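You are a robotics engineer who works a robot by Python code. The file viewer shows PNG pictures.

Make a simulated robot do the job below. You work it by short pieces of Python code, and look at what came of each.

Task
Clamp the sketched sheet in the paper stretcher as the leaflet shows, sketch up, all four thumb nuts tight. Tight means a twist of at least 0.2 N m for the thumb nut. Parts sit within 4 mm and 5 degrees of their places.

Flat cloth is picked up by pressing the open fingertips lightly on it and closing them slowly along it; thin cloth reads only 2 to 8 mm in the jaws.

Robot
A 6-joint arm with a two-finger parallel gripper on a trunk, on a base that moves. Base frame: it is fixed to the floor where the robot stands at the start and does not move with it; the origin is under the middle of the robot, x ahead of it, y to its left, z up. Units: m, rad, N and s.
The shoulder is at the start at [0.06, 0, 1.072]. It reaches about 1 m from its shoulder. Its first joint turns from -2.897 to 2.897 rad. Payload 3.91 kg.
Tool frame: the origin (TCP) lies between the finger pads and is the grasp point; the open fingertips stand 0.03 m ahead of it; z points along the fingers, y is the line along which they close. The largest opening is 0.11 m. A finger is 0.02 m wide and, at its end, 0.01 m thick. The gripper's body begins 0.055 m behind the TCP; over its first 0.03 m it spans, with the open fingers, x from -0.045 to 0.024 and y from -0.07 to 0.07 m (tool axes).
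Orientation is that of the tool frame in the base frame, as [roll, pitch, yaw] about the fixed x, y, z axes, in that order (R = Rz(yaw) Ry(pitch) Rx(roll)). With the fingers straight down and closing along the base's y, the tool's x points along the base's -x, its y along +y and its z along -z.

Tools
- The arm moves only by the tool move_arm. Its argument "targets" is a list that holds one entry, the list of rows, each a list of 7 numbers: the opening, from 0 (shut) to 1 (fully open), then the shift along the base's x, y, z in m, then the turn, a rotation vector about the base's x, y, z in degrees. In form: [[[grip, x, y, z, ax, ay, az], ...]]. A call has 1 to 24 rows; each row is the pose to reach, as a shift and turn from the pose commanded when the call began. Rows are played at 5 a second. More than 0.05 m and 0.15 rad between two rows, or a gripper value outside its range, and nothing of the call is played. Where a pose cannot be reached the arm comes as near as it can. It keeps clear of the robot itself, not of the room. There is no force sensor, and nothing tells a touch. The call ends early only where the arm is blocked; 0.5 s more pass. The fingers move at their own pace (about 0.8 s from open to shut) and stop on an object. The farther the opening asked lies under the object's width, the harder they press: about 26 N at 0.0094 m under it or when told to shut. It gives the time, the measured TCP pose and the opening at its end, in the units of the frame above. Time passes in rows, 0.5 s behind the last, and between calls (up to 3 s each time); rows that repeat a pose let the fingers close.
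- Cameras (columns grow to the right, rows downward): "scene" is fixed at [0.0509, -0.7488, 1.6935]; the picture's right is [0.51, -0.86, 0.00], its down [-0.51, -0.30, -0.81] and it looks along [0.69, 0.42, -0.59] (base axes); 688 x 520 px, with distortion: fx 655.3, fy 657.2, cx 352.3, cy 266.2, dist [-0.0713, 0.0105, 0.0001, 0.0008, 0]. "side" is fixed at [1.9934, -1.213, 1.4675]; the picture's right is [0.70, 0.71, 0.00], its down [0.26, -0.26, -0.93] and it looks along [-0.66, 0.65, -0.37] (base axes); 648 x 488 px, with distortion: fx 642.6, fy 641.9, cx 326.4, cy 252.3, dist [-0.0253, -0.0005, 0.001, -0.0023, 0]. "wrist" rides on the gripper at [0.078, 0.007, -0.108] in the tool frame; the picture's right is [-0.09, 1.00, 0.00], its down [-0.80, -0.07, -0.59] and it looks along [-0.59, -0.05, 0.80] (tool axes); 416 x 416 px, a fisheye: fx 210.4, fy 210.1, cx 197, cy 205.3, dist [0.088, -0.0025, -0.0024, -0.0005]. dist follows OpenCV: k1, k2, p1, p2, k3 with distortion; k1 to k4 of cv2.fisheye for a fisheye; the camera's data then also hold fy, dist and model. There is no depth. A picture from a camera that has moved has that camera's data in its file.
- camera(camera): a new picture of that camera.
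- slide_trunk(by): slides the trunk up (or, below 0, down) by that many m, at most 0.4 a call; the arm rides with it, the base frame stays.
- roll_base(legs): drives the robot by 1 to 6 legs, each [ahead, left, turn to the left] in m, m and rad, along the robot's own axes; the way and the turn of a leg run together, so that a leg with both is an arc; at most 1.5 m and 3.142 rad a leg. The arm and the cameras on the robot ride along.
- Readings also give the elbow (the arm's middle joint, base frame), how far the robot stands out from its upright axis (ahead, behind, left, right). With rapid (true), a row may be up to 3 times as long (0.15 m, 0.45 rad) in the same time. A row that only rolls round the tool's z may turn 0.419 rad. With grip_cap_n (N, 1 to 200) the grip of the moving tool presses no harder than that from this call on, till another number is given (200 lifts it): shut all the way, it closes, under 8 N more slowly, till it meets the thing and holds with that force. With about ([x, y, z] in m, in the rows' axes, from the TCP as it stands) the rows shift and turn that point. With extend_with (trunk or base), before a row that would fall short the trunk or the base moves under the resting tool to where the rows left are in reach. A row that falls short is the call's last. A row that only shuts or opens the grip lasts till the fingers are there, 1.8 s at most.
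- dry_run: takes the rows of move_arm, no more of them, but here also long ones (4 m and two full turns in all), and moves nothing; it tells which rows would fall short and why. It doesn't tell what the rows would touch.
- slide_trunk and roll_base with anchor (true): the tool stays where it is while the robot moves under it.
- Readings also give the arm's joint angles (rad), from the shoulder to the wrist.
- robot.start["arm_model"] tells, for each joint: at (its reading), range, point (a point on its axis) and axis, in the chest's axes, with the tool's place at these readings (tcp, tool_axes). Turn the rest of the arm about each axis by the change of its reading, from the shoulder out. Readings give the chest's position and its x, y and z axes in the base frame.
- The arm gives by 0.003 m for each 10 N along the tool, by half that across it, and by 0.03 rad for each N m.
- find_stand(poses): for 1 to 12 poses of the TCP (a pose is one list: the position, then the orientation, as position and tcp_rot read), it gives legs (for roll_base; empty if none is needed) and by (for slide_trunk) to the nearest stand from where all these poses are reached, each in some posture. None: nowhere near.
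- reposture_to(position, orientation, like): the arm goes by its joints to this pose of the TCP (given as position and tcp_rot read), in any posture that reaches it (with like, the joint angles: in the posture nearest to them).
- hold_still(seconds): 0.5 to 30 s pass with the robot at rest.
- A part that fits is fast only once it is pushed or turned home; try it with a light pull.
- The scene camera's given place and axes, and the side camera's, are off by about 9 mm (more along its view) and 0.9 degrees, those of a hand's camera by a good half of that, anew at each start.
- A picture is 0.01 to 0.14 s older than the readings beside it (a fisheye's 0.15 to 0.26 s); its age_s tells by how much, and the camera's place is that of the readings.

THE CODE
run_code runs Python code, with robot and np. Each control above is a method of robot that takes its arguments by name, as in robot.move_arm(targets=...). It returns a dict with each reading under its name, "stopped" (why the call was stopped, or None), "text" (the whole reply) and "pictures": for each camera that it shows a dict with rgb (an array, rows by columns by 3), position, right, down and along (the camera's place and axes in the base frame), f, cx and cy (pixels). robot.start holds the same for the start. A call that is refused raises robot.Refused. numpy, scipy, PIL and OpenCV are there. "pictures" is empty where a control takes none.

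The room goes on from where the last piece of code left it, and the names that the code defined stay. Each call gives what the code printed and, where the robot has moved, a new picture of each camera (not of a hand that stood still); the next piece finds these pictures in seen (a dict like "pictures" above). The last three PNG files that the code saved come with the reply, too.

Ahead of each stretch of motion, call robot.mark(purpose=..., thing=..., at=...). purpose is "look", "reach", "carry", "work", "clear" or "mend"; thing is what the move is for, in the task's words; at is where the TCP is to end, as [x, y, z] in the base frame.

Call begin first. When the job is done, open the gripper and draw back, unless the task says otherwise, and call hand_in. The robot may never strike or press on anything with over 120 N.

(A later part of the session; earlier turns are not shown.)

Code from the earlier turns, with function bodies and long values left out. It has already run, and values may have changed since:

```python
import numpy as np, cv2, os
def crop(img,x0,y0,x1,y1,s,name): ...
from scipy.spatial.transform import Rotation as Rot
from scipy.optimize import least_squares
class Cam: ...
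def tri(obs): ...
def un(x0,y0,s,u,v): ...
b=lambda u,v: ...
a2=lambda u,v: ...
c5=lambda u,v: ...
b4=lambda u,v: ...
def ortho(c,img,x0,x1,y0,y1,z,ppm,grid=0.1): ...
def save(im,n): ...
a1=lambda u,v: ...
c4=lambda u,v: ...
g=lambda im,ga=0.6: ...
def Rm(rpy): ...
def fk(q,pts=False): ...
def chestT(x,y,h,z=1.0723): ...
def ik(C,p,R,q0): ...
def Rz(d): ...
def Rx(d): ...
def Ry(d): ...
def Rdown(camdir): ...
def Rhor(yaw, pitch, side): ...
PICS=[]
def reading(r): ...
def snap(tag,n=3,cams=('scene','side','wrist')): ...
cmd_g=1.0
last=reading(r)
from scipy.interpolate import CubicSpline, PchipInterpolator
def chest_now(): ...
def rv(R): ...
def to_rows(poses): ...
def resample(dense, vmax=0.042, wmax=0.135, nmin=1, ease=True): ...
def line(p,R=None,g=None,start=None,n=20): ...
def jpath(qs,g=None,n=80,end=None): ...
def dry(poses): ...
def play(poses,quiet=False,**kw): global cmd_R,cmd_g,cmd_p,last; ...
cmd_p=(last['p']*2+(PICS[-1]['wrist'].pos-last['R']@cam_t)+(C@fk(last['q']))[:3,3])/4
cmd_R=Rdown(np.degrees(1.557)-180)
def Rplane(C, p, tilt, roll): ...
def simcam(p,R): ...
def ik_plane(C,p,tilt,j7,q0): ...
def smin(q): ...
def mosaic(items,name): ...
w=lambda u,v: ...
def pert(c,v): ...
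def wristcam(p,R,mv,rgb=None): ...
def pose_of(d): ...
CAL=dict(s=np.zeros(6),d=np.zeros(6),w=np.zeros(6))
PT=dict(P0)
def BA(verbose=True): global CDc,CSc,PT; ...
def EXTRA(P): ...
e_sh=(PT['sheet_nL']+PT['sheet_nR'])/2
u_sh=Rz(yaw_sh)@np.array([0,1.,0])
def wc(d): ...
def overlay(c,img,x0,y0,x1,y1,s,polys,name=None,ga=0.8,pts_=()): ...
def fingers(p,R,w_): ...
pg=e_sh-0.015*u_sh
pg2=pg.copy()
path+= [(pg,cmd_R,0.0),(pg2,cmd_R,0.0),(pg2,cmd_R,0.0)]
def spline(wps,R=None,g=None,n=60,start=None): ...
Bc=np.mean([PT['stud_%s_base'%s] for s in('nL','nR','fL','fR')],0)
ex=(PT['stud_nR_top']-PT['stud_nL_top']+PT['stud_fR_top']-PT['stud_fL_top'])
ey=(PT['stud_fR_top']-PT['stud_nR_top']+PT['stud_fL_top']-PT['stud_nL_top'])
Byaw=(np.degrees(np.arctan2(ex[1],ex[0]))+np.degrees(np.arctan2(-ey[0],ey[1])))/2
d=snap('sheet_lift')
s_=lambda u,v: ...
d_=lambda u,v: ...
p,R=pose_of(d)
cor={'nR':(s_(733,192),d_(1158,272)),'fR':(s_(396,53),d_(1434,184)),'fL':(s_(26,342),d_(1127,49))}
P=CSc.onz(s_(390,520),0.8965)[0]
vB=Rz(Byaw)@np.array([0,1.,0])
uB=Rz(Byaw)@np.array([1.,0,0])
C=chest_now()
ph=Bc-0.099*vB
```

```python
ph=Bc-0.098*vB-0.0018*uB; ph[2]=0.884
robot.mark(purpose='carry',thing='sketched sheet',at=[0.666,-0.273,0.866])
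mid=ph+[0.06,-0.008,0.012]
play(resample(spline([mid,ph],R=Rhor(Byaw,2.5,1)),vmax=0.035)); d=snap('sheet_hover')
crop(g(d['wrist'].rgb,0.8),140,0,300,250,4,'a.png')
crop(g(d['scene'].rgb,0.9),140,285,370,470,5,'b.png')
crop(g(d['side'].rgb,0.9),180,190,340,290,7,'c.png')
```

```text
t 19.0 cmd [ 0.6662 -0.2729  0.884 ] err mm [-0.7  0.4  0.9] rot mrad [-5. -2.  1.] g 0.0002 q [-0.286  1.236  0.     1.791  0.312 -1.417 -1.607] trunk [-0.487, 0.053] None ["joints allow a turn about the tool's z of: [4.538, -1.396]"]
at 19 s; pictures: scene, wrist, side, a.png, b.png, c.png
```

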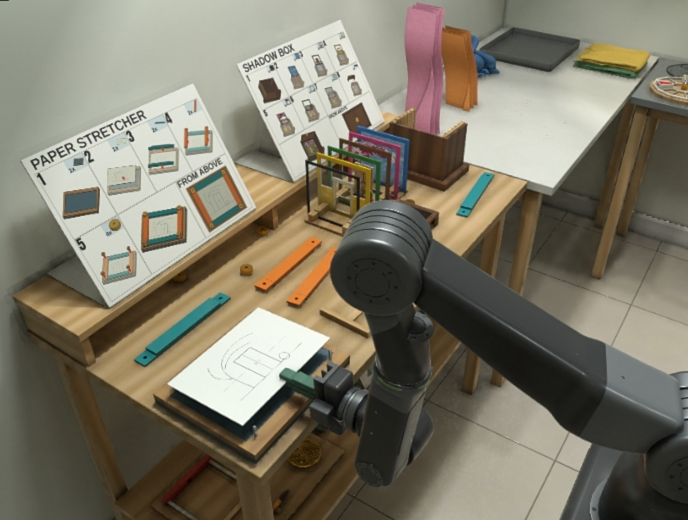

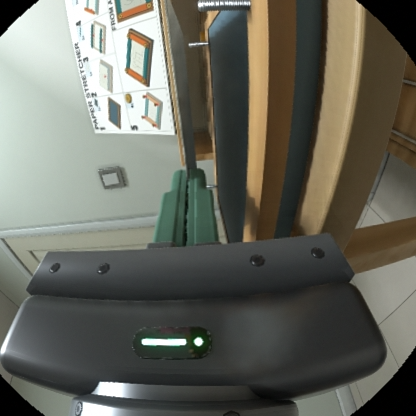

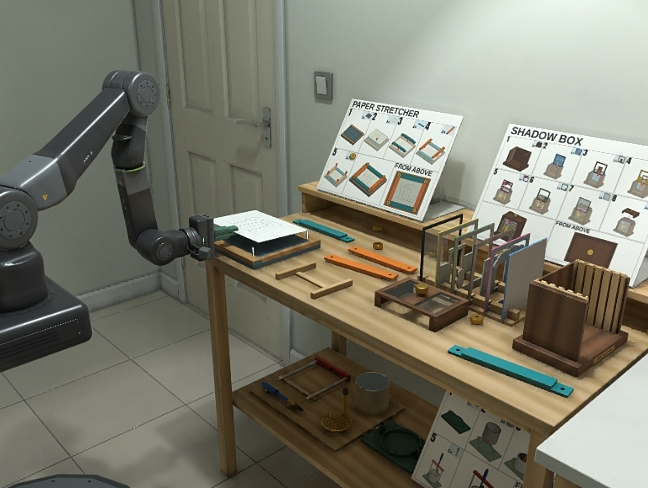

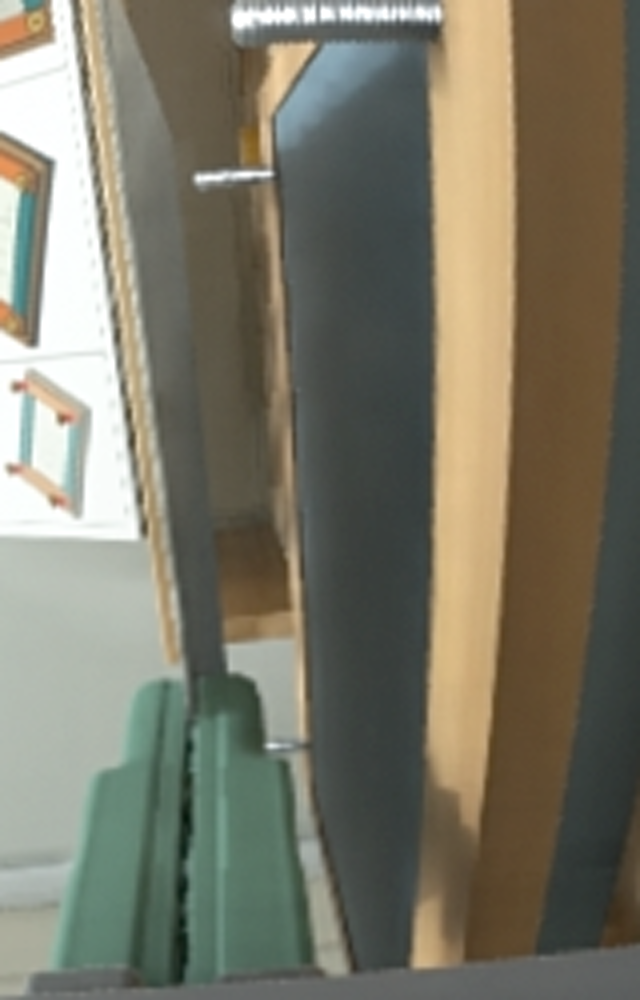

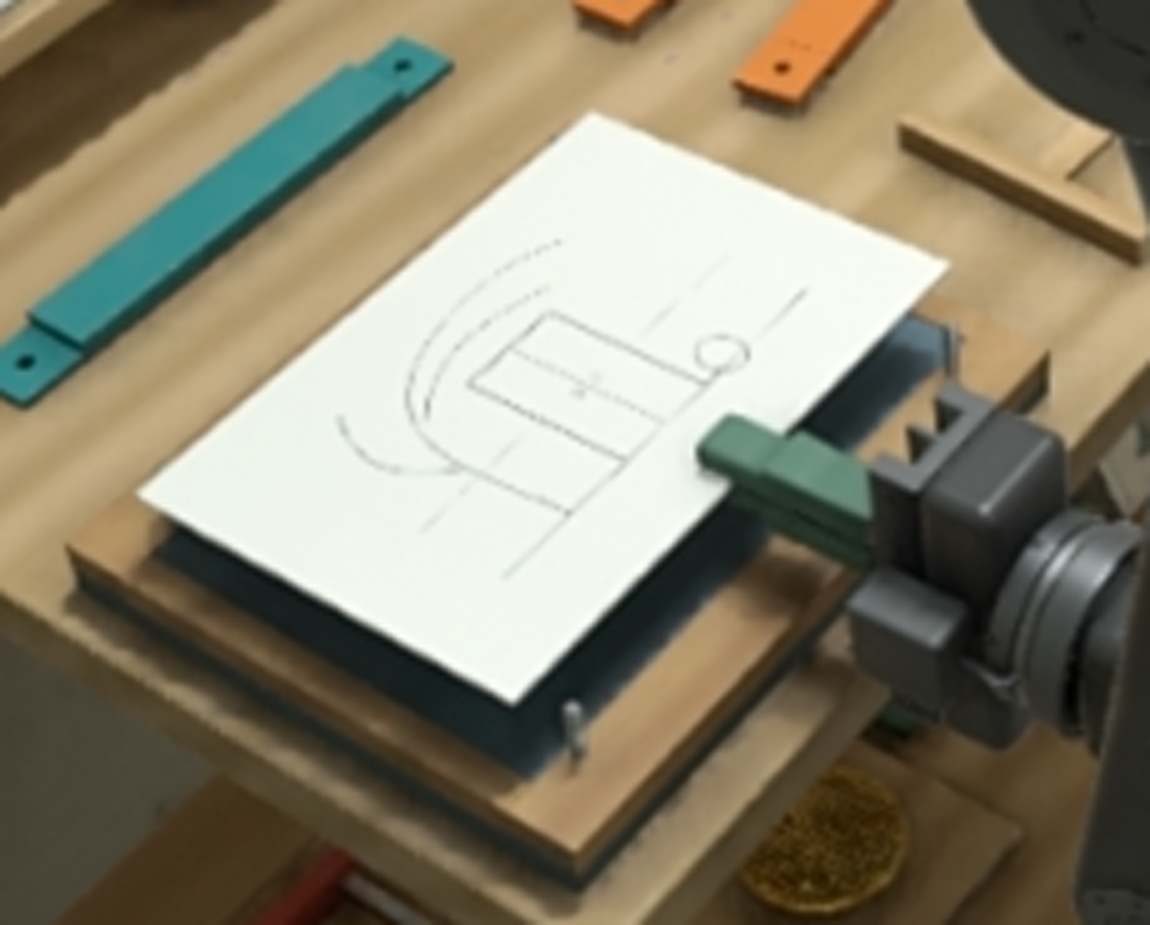

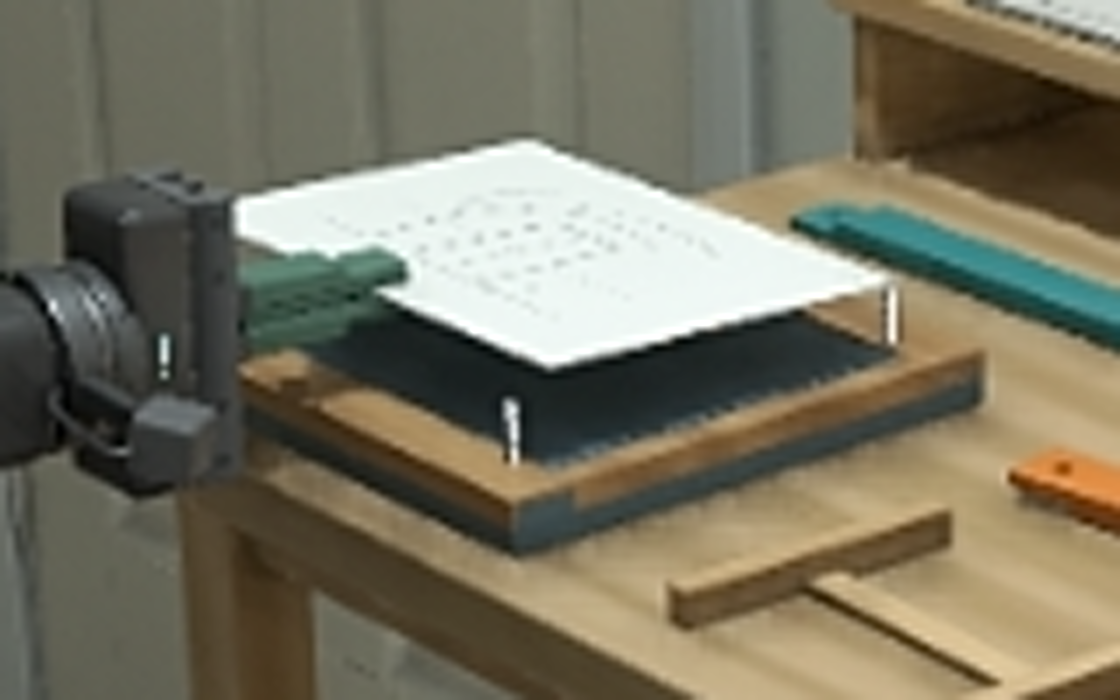

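```python
from scipy.ndimage import map_coordinates
def lin(img): return (img/255.)**1.0
def find_edges(c,img,A,Bp,n=20,rad=2.5,t0=0.08,t1=0.92,minc=0.04):
    t=np.linspace(t0,t1,n); P=A+np.outer(t,Bp-A); uv=c.proj(P); tg=c.proj(P+1e-3*(Bp-A))-uv; tg/=np.linalg.norm(tg,axis=1)[:,None]; nr=np.c_[-tg[:,1],tg[:,0]]
    ss=np.arange(-rad-1,rad+1.01,0.25); out=[]; im=img.astype(float)/255
    for i in range(n):
        if not(2<uv[i,0]<img.shape[1]-3 and 2<uv[i,1]<img.shape[0]-3): continue
        pr=0
        for k in(-1,0,1):
            q=uv[i]+np.outer(ss,nr[i])+k*tg[i]; pr=pr+np.stack([map_coordinates(im[...,ch],[q[:,1],q[:,0]],order=1,mode='nearest') for ch in range(3)],1)/3
        gr=np.linalg.norm(pr[4:]-pr[:-4],axis=1); sg=ss[2:-2]
        j=np.argmax(gr*np.exp(-0.5*(sg/(rad*1.2))**2))
        if gr[j]<minc or j<2 or j>len(gr)-3: continue
        lo=max(0,j-4);hi=min(len(gr),j+5); w_=np.maximum(gr[lo:hi]-0.5*gr[j],0); s0=(w_*sg[lo:hi]).sum()/w_.sum()
        out.append((t[i],uv[i]+s0*nr[i],nr[i]))
    return out
def edgefit(model,x0,views,sig=None,iters=3,rad=2.5,mask=None,verbose=True,n=20):
    # model(x)-> dict name:(A,B); views: list of (cam,img,{name:(t0,t1)})
    x=np.array(x0,float); x0=x.copy()
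    for it in range(iters):
        M=model(x); E=[]
        for vi,(c,img,es) in enumerate(views):
            for nm,(t0,t1) in es.items():
                o=find_edges(c,img,*M[nm],t0=t0,t1=t1,rad=rad if it<iters-1 else min(rad,1.75),n=n)
                if mask is not None and c.fish: o=[e for e in o if mask(e[1])]
                if o: E.append((vi,c,nm,np.array([e[0] for e in o]),np.array([e[1] for e in o]),np.array([e[2] for e in o])))
        def res(x,sep=False):
            M=model(x); r=[((c.proj(M[nm][0]+np.outer(t,M[nm][1]-M[nm][0]))-uv)*nr).sum(1)/0.3 for vi,c,nm,t,uv,nr in E]
            if sep: return r
            if sig is not None: r.append((x-x0)/np.array(sig))
            return np.concatenate(r)
        x=least_squares(res,x,x_scale=0.001,loss='cauchy',f_scale=1.5).x
    if verbose: print([(e[0],e[2],len(r),round(float(np.median(r))*0.3,2),round(float(r.std())*0.3,2)) for e,r in zip(E,res(x,True))])
    return x
def rect(c,R,a,b_,pre=''):
    f=lambda sx,sy: c+R@np.array([sx*a/2,sy*b_/2,0])
    return {pre+'n':(f(-1,-1),f(1,-1)),pre+'f':(f(-1,1),f(1,1)),pre+'l':(f(-1,-1),f(-1,1)),pre+'r':(f(1,-1),f(1,1))}
def sheetm(x): return rect(x[:3],Rot.from_rotvec(x[3:6]).as_matrix(),x[6],x[7])
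al=(0.08,0.92)
xs=edgefit(sheetm,[Bc[0],Bc[1],0.8795,-0.045,0,np.radians(Byaw),0.24,0.17],[(CSc,d['scene'].rgb,{'n':(0.05,0.35),'f':al,'l':al,'r':al}),(CDc,d['side'].rgb,{'n':(0.6,0.95),'f':al,'l':(0.2,0.9),'r':al})])
print('sheet',xs[:3].round(4),np.degrees(xs[3:6]).round(2),xs[6:].round(4))
def boardm(x):
    R=Rz(np.degrees(x[3])); return {**rect(x[:3],R,x[4],x[5],'i'),**rect(x[:3],R,x[6],x[7],'o')}
xb=edgefit(boardm,[Bc[0],Bc[1],Bc[2],np.radians(Byaw),0.245,0.175,0.269,0.227],[(CSc,PICS[1]['scene'].rgb,{k:al for k in('in','il','if','ir','on','ol')}),(CDc,PICS[1]['side'].rgb,{k:al for k in('in','ir','if','il','on')})])
print('board',xb[:3].round(4),np.degrees(xb[3]).round(2),xb[4:].round(4))
crop(g(d['wrist'].rgb,0.8),180,0,270,70,12,'a.png')
c=wc(d)
overlay(c,c.rgb,150,0,300,250,5,[(v,(255,0,0)) for v in sheetm(xs).values()]+[(v,(0,255,0)) for v in boardm(xb).values()]+[([PT['stud_%s_base'%s],PT['stud_%s_top'%s]],(0,0,255)) for s in('nR','fR','fL')],'b.png');
```

```text
[(0, 'n', 20, 0.0, 0.04), (0, 'f', 20, -0.02, 0.06), (0, 'l', 20, 0.01, 0.07), (0, 'r', 20, 0.0, 0.07), (1, 'n', 20, -0.02, 0.05), (1, 'f', 20, 0.04, 0.21), (1, 'l', 20, -0.0, 0.11), (1, 'r', 20, 0.02, 0.08)]
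sheet [ 0.6696 -0.1744  0.8797] [-2.66 -0.04 -2.21] [0.2415 0.1707]
[(0, 'in', 20, 0.0, 0.38), (0, 'il', 20, 0.01, 0.04), (0, 'if', 20, -0.01, 0.05), (0, 'ir', 20, -0.01, 0.11), (0, 'on', 20, 0.01, 0.03), (0, 'ol', 20, 0.0, 0.06), (1, 'in', 20, -0.03, 0.36), (1, 'ir', 13, 0.14, 1.1), (1, 'if', 20, -0.02, 0.09), (1, 'il', 20, -0.06, 0.39), (1, 'on', 20, -0.03, 0.06)]
board [ 0.6719 -0.1754  0.8455] -2.19 [0.245  0.1743 0.272  0.2314]
at 19 s; pictures: a.png, b.png
```

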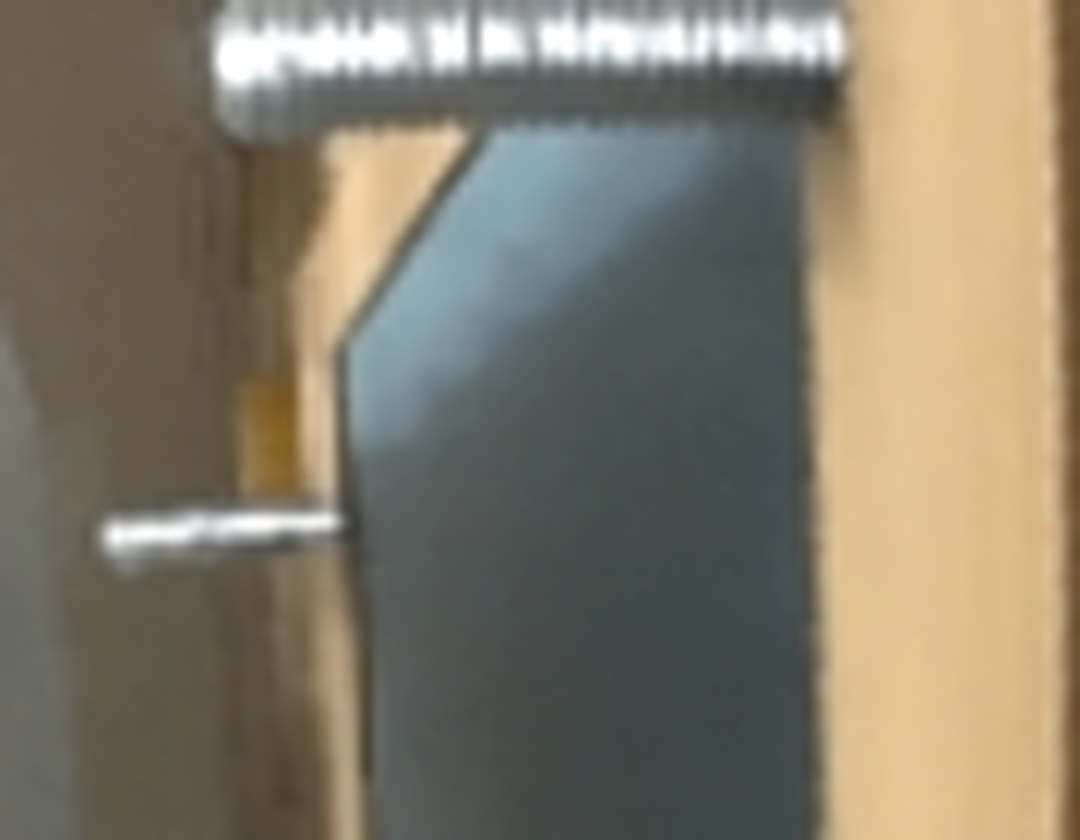

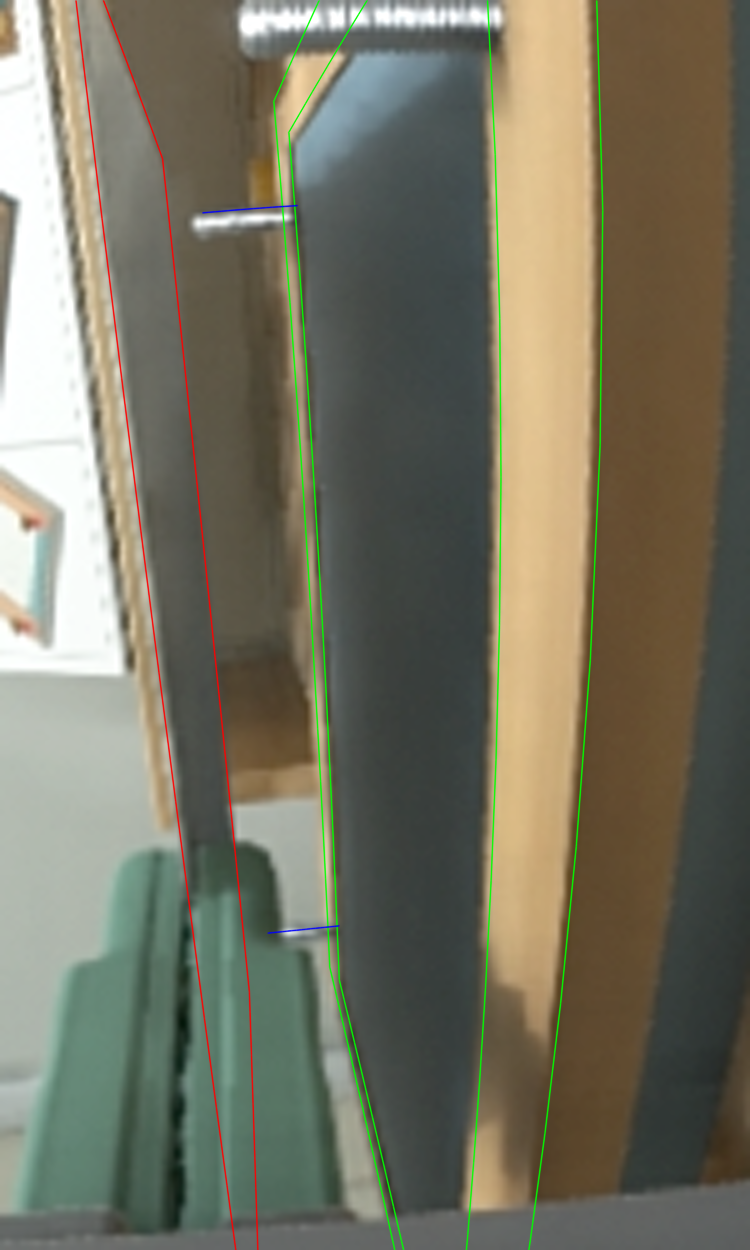

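```python
Byaw=-2.2; vB=Rz(Byaw)@np.array([0,1.,0]); uB=Rz(Byaw)@np.array([1.,0,0]); Bc_f=xb[:3].copy()
F0=xs[:3]+Rot.from_rotvec(xs[3:6]).as_matrix()@np.array([0,0.085,0])
F1=Bc_f+0.0852*vB; F1[2]=0.8452
dR=Rot.from_rotvec(-uB*np.radians(7.5-2.66)).as_matrix()
p1=F1+dR@(cmd_p-F0); R1=dR@cmd_R; print(p1,cmd_p)
pm=p1.copy(); pm[2]+=0.010
robot.mark(purpose='carry',thing='sketched sheet',at=p1.tolist())
path=resample(line(pm,Rot.from_rotvec(-uB*np.radians(3.5)).as_matrix()@cmd_R),nmin=2,ease=False)
path+=resample(line(p1,R1,start=path[-1]),nmin=3,ease=False)
play(path); d=snap('sheet_down')
xs=edgefit(sheetm,[Bc_f[0],Bc_f[1]+0.001,0.856,-0.13,0,np.radians(Byaw),0.2415,0.1707],[(CSc,d['scene'].rgb,{'n':(0.15,0.35),'f':al,'l':al,'r':al}),(CDc,d['side'].rgb,{'n':(0.6,0.85),'f':al,'l':(0.2,0.9),'r':al})])
print('sheet',xs[:3].round(4),np.degrees(xs[3:6]).round(2),xs[6:].round(4))
F=xs[:3]+Rot.from_rotvec(xs[3:6]).as_matrix()@np.array([0,0.085,0]); print('far edge in board frame',(F-Bc_f)@uB,(F-Bc_f)@vB,F[2])
crop(g(d['wrist'].rgb,0.8),140,0,300,250,4,'a.png')
crop(g(d['scene'].rgb,0.9),140,285,370,470,5,'b.png')
crop(g(d['side'].rgb,0.9),180,190,340,290,7,'c.png')
```

```text
[ 0.66856348 -0.27231597  0.86888994] [ 0.66618501 -0.27292892  0.884     ]
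t 20.4 cmd [ 0.6686 -0.2723  0.8689] err mm [-2.2  0.2  0.9] rot mrad [-7.  0.  1.] g 0.0002 q [-0.279  1.229  0.     1.787  0.311 -1.319 -1.607] trunk [-0.487, 0.053] None ["joints allow a turn about the tool's z of: [4.538, -1.396]"]
[(0, 'n', 20, 0.0, 0.03), (0, 'f', 20, 0.04, 0.05), (0, 'l', 20, 0.02, 0.11), (0, 'r', 20, -0.0, 0.1), (1, 'n', 20, -0.02, 0.06), (1, 'f', 20, -0.06, 0.08), (1, 'l', 20, 0.01, 0.13), (1, 'r', 20, 0.02, 0.14)]
sheet [ 0.6711 -0.1743  0.8561] [-7.58  0.23 -2.22] [0.2414 0.1702]
far edge in board frame -0.0008383030164067917 0.08530340451274446 0.8449283799958792
at 20 s; pictures: scene, wrist, side, a.png, b.png, c.png
```

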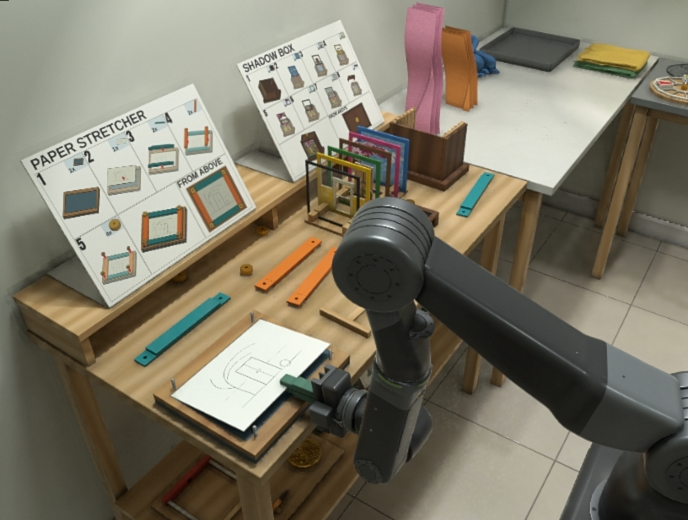

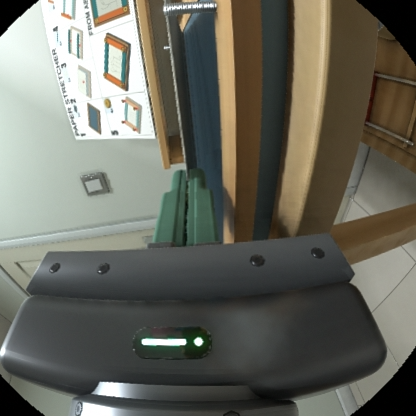

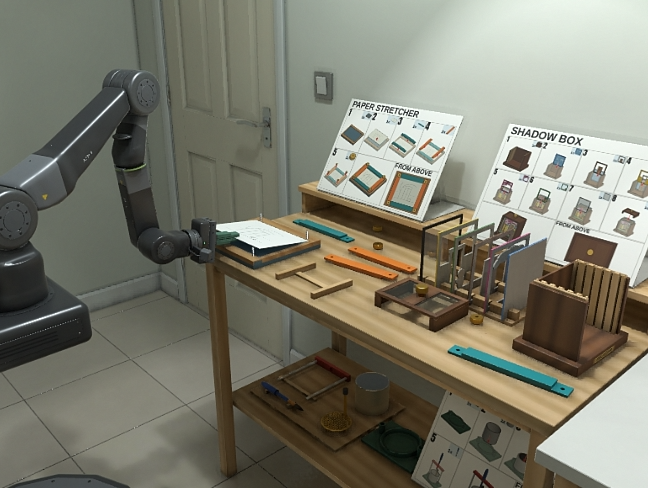

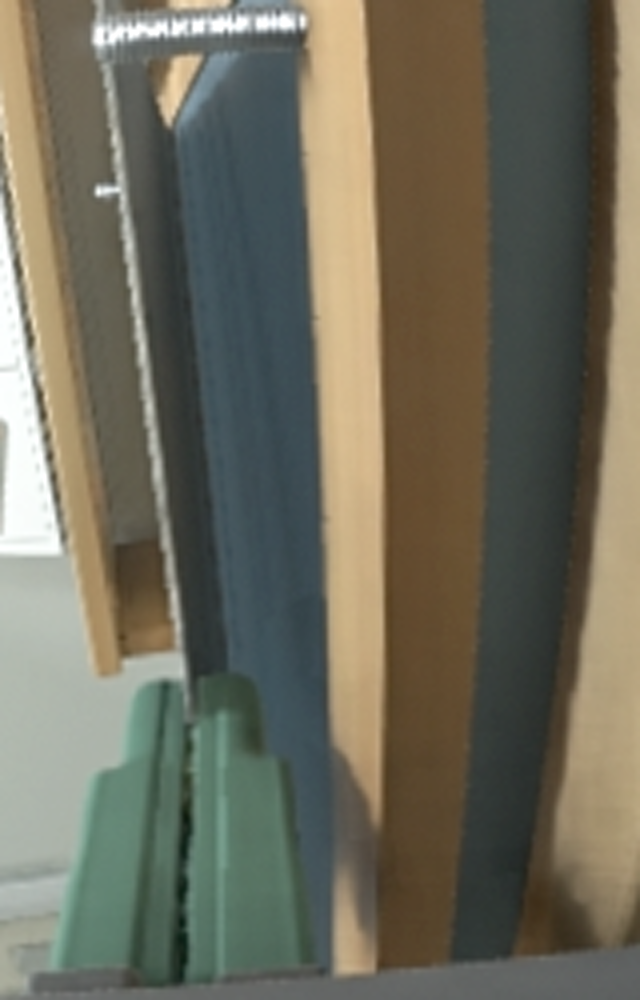

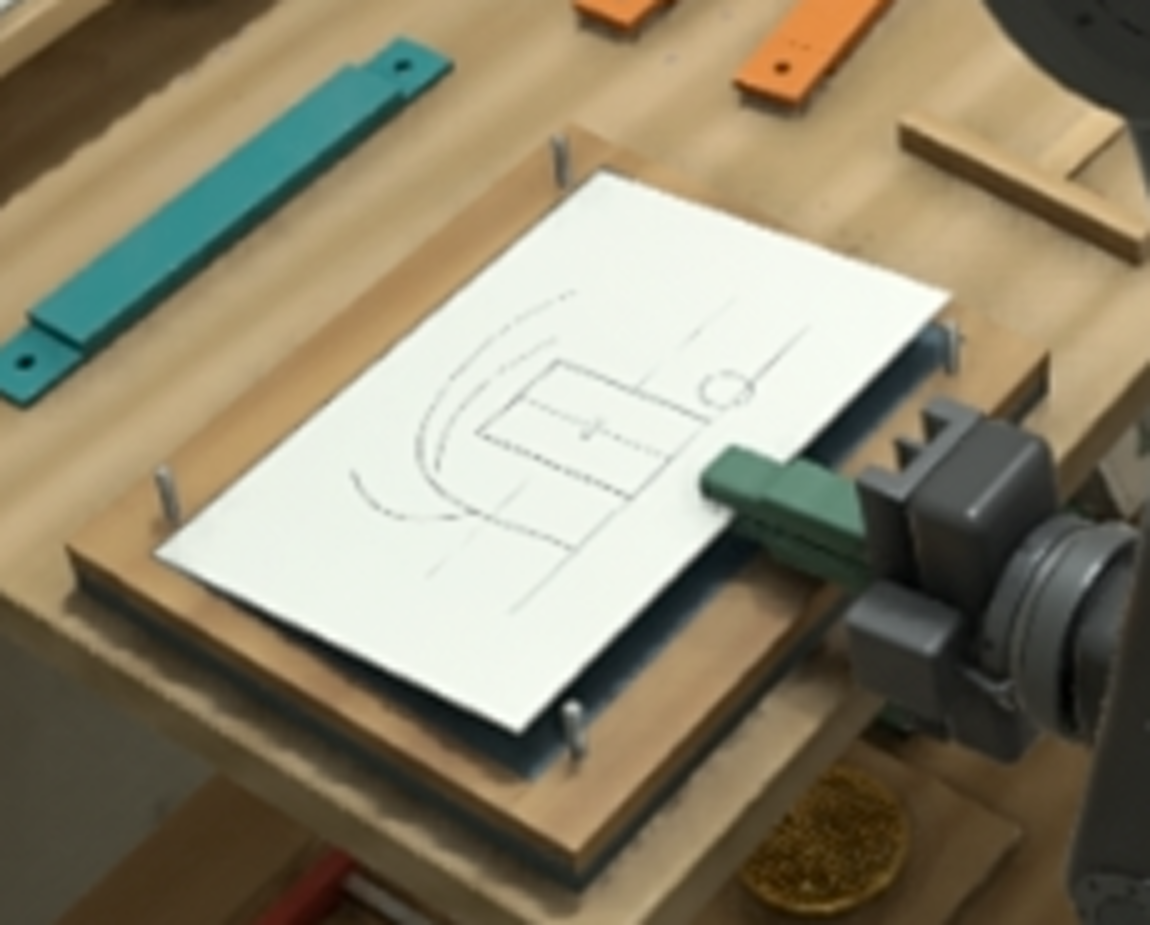

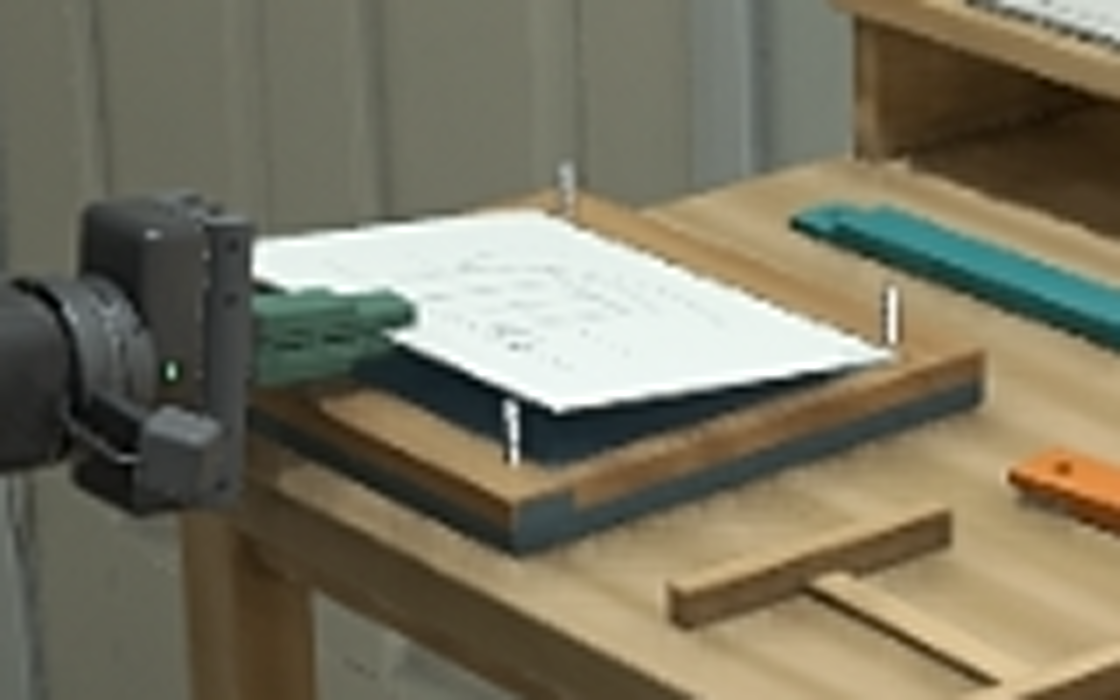

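```python
R_s=cmd_R.copy(); p_s=cmd_p.copy()
E0=p_s+R_s@np.array([0,0.0045,0.013]); En=p_s+R_s@np.array([0,0.0005,0.013])-0.0004*vB; En[2]=E0[2]
path=[(p_s,R_s,0.008/0.11)]
for phi,w_ in ((11,0.008),(17,0.012),(23,0.016),(29,0.020),(35,0.020),(39,0.020),(41,0.020)):
    R=Rot.from_rotvec(-uB*np.radians(phi-7.5)).as_matrix()@R_s
    E=En.copy(); E[2]=max(E0[2],0.8443+0.017*np.sin(np.radians(phi))+0.010*np.cos(np.radians(phi))+0.002)
    path.append((E-R@np.array([0,w_/2+0.0005,0.013]),R,w_/0.11))
pe,Re,ge=path[-1]
for bk,up in ((0.003,0.0005),(0.008,0.0015),(0.014,0.003),(0.022,0.006),(0.032,0.014)):
    path.append((pe-bk*vB+[0,0,up],Re,ge))
q=last['q']
for p,R,g_ in path:
    q,e=ik(C,p,R,q); print(p.round(4),q.round(2),round(smin(q),3))
robot.mark(purpose='clear',thing='sketched sheet',at=path[-1][0].tolist())
play(path); d=snap('sheet_rel')
xs=edgefit(sheetm,[Bc_f[0],Bc_f[1],0.845,0,0,np.radians(Byaw),0.2415,0.1707],[(CSc,d['scene'].rgb,{'n':(0.15,0.35),'f':al,'l':al,'r':al}),(CDc,d['side'].rgb,{'n':(0.6,0.85),'f':al,'l':(0.2,0.9),'r':al})])
print('sheet',xs[:3].round(4),np.degrees(xs[3:6]).round(2),xs[6:].round(4),(xs[:3]-Bc_f)@uB,(xs[:3]-Bc_f)@vB)
crop(g(d['wrist'].rgb,0.9),80,0,380,250,4,'a.png')
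crop(g(d['scene'].rgb,0.9),140,285,370,470,5,'b.png')
crop(g(d['side'].rgb,0.9),180,190,340,290,7,'c.png')
```

```text
[ 0.6686 -0.2723  0.8689] [-0.28  1.23  0.    1.78  0.31 -1.33 -1.61] -0.143
[ 0.6686 -0.2718  0.8696] [-0.27  1.2   0.    1.79  0.31 -1.24 -1.62] -0.137
[ 0.6686 -0.2704  0.8728] [-0.27  1.13  0.    1.8   0.32 -1.08 -1.64] -0.126
[ 0.6687 -0.2686  0.8756] [-0.26  1.07  0.    1.8   0.34 -0.91 -1.67] -0.112
[ 0.6688 -0.2662  0.8788] [-0.25  1.02  0.    1.77  0.36 -0.74 -1.71] -0.093
[ 0.6689 -0.2646  0.8803] [-0.24  0.97  0.    1.74  0.42 -0.56 -1.78] -0.071
[ 0.6689 -0.2634  0.8811] [-0.23  0.94  0.    1.71  0.49 -0.43 -1.86] -0.054
[ 0.6689 -0.2629  0.8814] [-0.22  0.93  0.    1.69  0.54 -0.37 -1.92] -0.045
[ 0.6688 -0.2659  0.8819] [-0.22  0.93  0.    1.7   0.53 -0.37 -1.91] -0.045
[ 0.6686 -0.2709  0.8829] [-0.23  0.92  0.    1.71  0.53 -0.38 -1.9 ] -0.047
[ 0.6684 -0.2769  0.8844] [-0.23  0.91  0.    1.73  0.52 -0.39 -1.89] -0.048
[ 0.6681 -0.2848  0.8874] [-0.24  0.9   0.    1.76  0.52 -0.41 -1.88] -0.049
[ 0.6677 -0.2948  0.8954] [-0.24  0.87  0.    1.79  0.53 -0.41 -1.88] -0.049
t 24.0 cmd [ 0.6677 -0.2948  0.8954] err mm [-1.5  1.3  1.4] rot mrad [ 1.  1. -1.] g 0.0204 q [-0.244  0.867  0.     1.789  0.532 -0.408 -1.887] trunk [-0.487, 0.053] None ["joints allow a turn about the tool's z of: [4.887, -1.047]"]
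[(0, 'n', 20, -0.04, 0.05), (0, 'f', 20, 0.0, 0.06), (0, 'l', 20, 0.01, 0.05), (0, 'r', 17, 0.03, 0.17), (1, 'n', 20, 0.07, 0.11), (1, 'f', 20, -0.02, 0.09), (1, 'l', 19, 0.0, 0.39), (1, 'r', 20, 0.02, 0.12)]
sheet [ 0.6717 -0.1735  0.8449] [-0.21 -0.09 -2.22] [0.24   0.1704] -0.00027732184451075774 0.00195325755422361
at 24 s; pictures: scene, wrist, side, a.png, b.png, c.png
```

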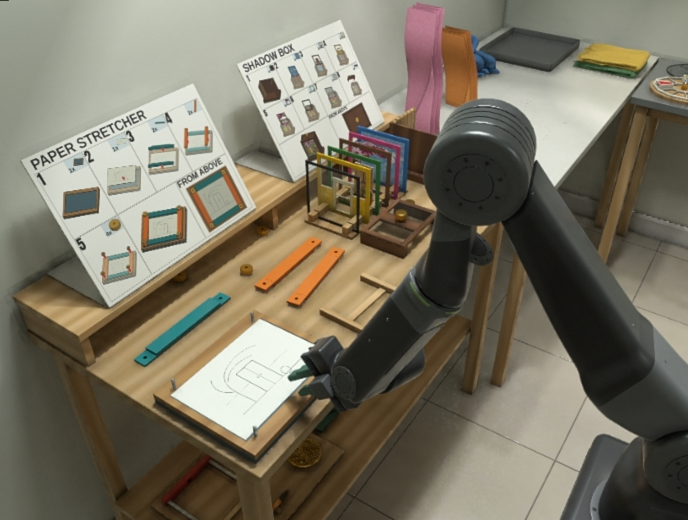

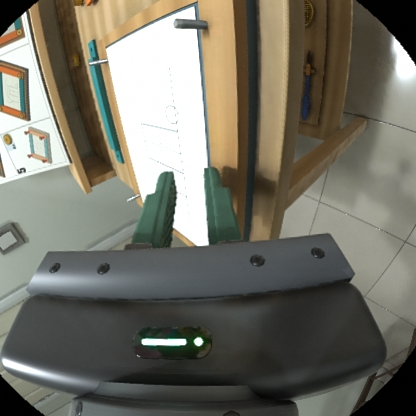

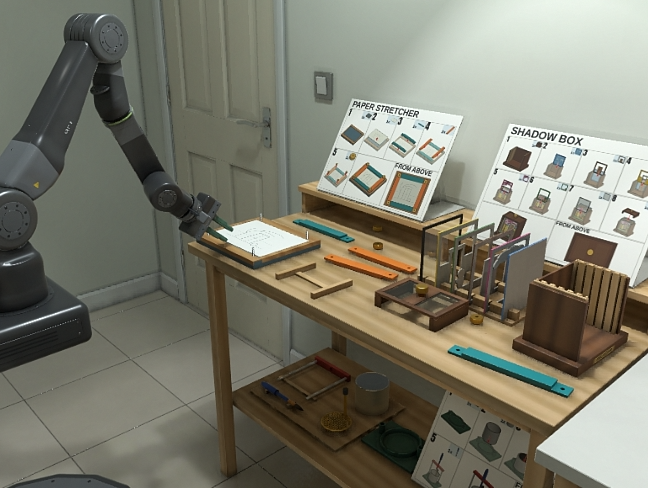

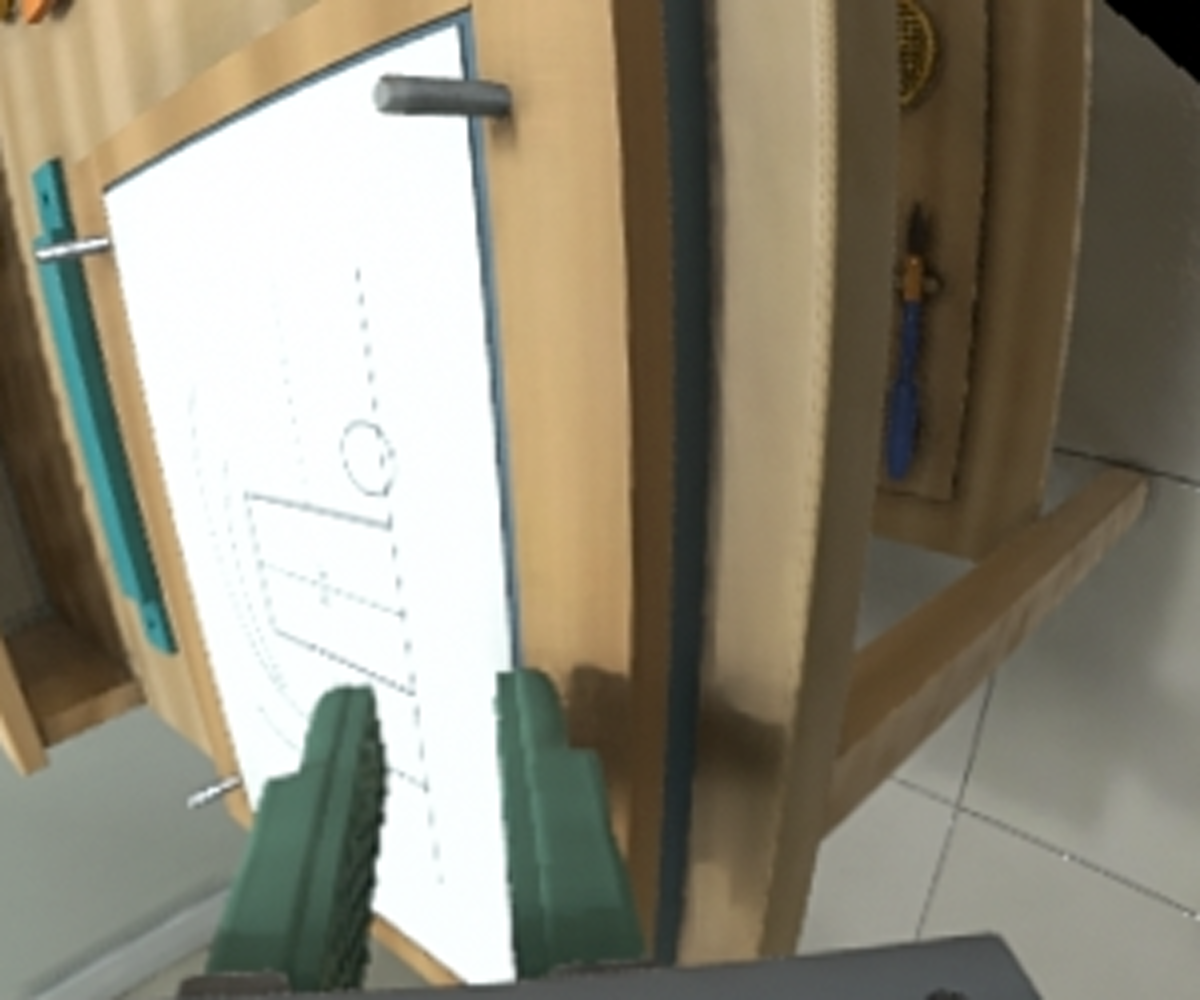

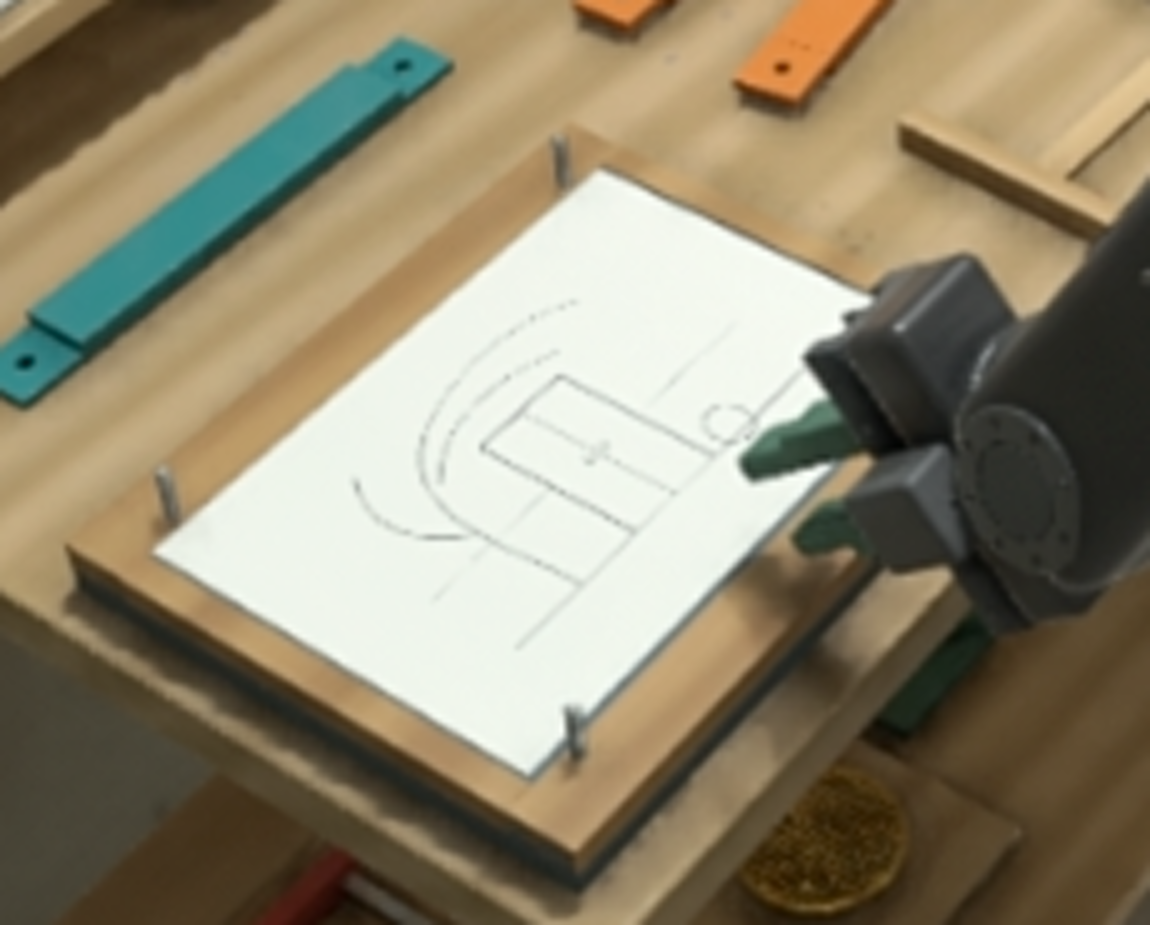

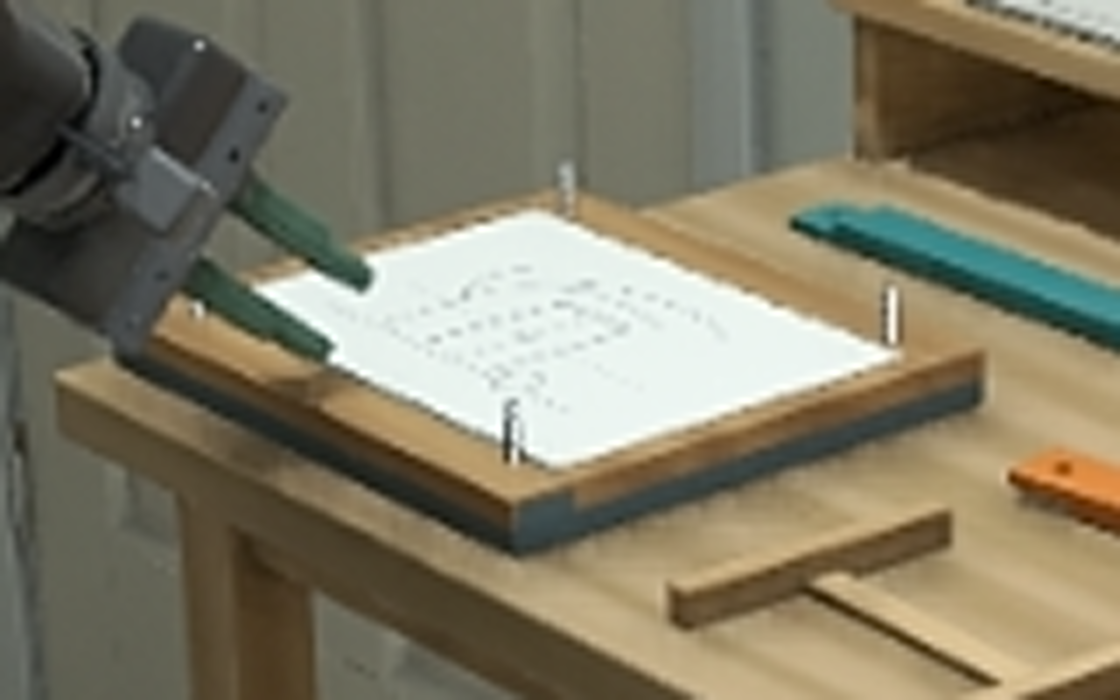

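```python
def shelfm(x):
    u=Rz(np.degrees(x[2]))@np.array([1.,0,0]); c=np.array([0.8,x[0],0])
    return {'top':(c-0.26*u+[0,0,x[1]],c+0.25*u+[0,0,x[1]]),'bot':(c-0.24*u+[0,0,x[3]],c+0.25*u+[0,0,x[3]])}
im_s=PICS[1]['scene'].rgb; im_d=PICS[1]['side'].rgb
print(tri([(CSc,un(0,250,5,392,433)),(CDc,c4(472,383))]),tri([(CSc,un(0,250,5,402,460)),(CDc,c4(473,403))]))
xsh=edgefit(shelfm,[0.093,0.910,np.radians(-2.2),0.893],[(CSc,im_s,{'top':(0.02,0.15),'bot':al}),(CDc,im_d,{'top':(0.02,0.15),'bot':al})],sig=[0.01,0.01,0.002,0.01],rad=3)
print(xsh)
overlay(CSc,im_s,60,200,320,380,4,[(v,(255,0,0)) for v in shelfm(xsh).values()],'a.png')
overlay(CDc,im_d,290,170,450,270,6,[(v,(255,0,0)) for v in shelfm(xsh).values()],'b.png')
c0=wristcam(np.zeros(3),np.eye(3),CAL['w'])
for uv in [(45,251),(333,233),(26,290),(354,274),(30,297),(352,283),(0,365),(386,350),(20,385),(370,375),(75,402),(297,402)]:
    D=c0.ray(uv)[0]; print(uv,(c0.pos+D*(0.024-c0.pos[0])/D[0]).round(4),(c0.pos+D*(0.019-c0.pos[0])/D[0]).round(4))
# teal bar model: body top and tab top
def teal(x):
    R=Rz(np.degrees(x[2])); c=np.array([x[0],x[1],0])
    return {**rect(c+[0,0,x[3]],R,x[5],x[6],'t'),**rect(c+[0,0,x[4]],R,x[7],x[6],'m'),**rect(c+[0,0,x[8]],R,x[7],x[6],'b')}
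cT2=(PT['teal2_hL']+PT['teal2_hR'])/2; cT1=(PT['teal1_hL']+PT['teal1_hR'])/2
xt2=edgefit(teal,[cT2[0],cT2[1],np.radians(5.1),0.831,0.8257,0.18,0.028,0.24,0.82],[(CDc,im_d,{'tf':al,'tn':al,'tl':al,'tr':al,'ml':al,'mr':al,'bn':al,'br':al}),(CSc,im_s,{'tf':al,'tn':al,'tl':al,'ml':al,'mr':al})],sig=[.003,.003,.02,.003,.003,.005,.004,.005,.002],rad=1.5)
print(xt2.round(4),np.degrees(xt2[2]))
overlay(CDc,im_d,440,335,585,405,8,[(v,(255,0,0)) for v in teal(xt2).values()],'c.png');
```

```text
(array([0.53315662, 0.10567223, 0.90682505]), [array([-0.2, -0.5]), array([-0.2,  0.2])]) (array([0.53404514, 0.10645649, 0.89127938]), [array([0. , 0.1]), array([ 0. , -0.1])])
[(0, 'top', 20, 0.01, 0.07), (0, 'bot', 20, -0.01, 0.07), (1, 'top', 20, 0.01, 0.03), (1, 'bot', 20, 0.0, 0.08)]
[ 0.09509784  0.90722844 -0.03952923  0.89176438]
(45, 251) [ 0.024  -0.0533 -0.0563] [ 0.019  -0.0596 -0.0517]
(333, 233) [ 0.024   0.0546 -0.0565] [ 0.019   0.0589 -0.0519]
(26, 290) [ 0.024  -0.0515 -0.0745] [ 0.019  -0.0576 -0.0717]
(354, 274) [ 0.024   0.053  -0.0741] [ 0.019   0.0572 -0.0713]
(30, 297) [ 0.024  -0.048  -0.0769] [ 0.019  -0.0537 -0.0744]
(352, 283) [ 0.024   0.0507 -0.0769] [ 0.019   0.0547 -0.0743]
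(0, 365) [ 0.024  -0.0477 -0.1002] [ 0.019  -0.0534 -0.0999]
(386, 350) [ 0.024   0.0511 -0.0974] [ 0.019   0.0551 -0.0968]
(20, 385) [ 0.024  -0.0379 -0.1033] [ 0.019  -0.0427 -0.1033]
(370, 375) [ 0.024   0.0443 -0.1015] [ 0.019   0.0476 -0.1014]
(75, 402) [ 0.024  -0.0207 -0.1032] [ 0.019  -0.0238 -0.1032]
(297, 402) [ 0.024   0.0262 -0.1026] [ 0.019   0.0277 -0.1026]
[(0, 'tf', 20, -0.12, 0.07), (0, 'tn', 20, 0.89, 0.11), (0, 'tl', 14, -0.24, 0.64), (0, 'tr', 20, -0.1, 0.39), (0, 'ml', 20, 0.02, 0.22), (0, 'mr', 20, 0.04, 0.06), (0, 'bn', 20, -0.07, 0.07), (0, 'br', 20, 0.09, 0.06), (1, 'tf', 20, 0.08, 0.03), (1, 'tn', 20, -0.16, 0.49), (1, 'tl', 20, -0.05, 0.03), (1, 'ml', 20, 0.46, 0.04), (1, 'mr', 20, -0.48, 0.05)]
[ 1.503  -0.2591  0.0868  0.8323  0.8234  0.1787  0.0335  0.2427  0.823 ] 4.973983849866222
at 24 s; pictures: a.png, b.png, c.png
```

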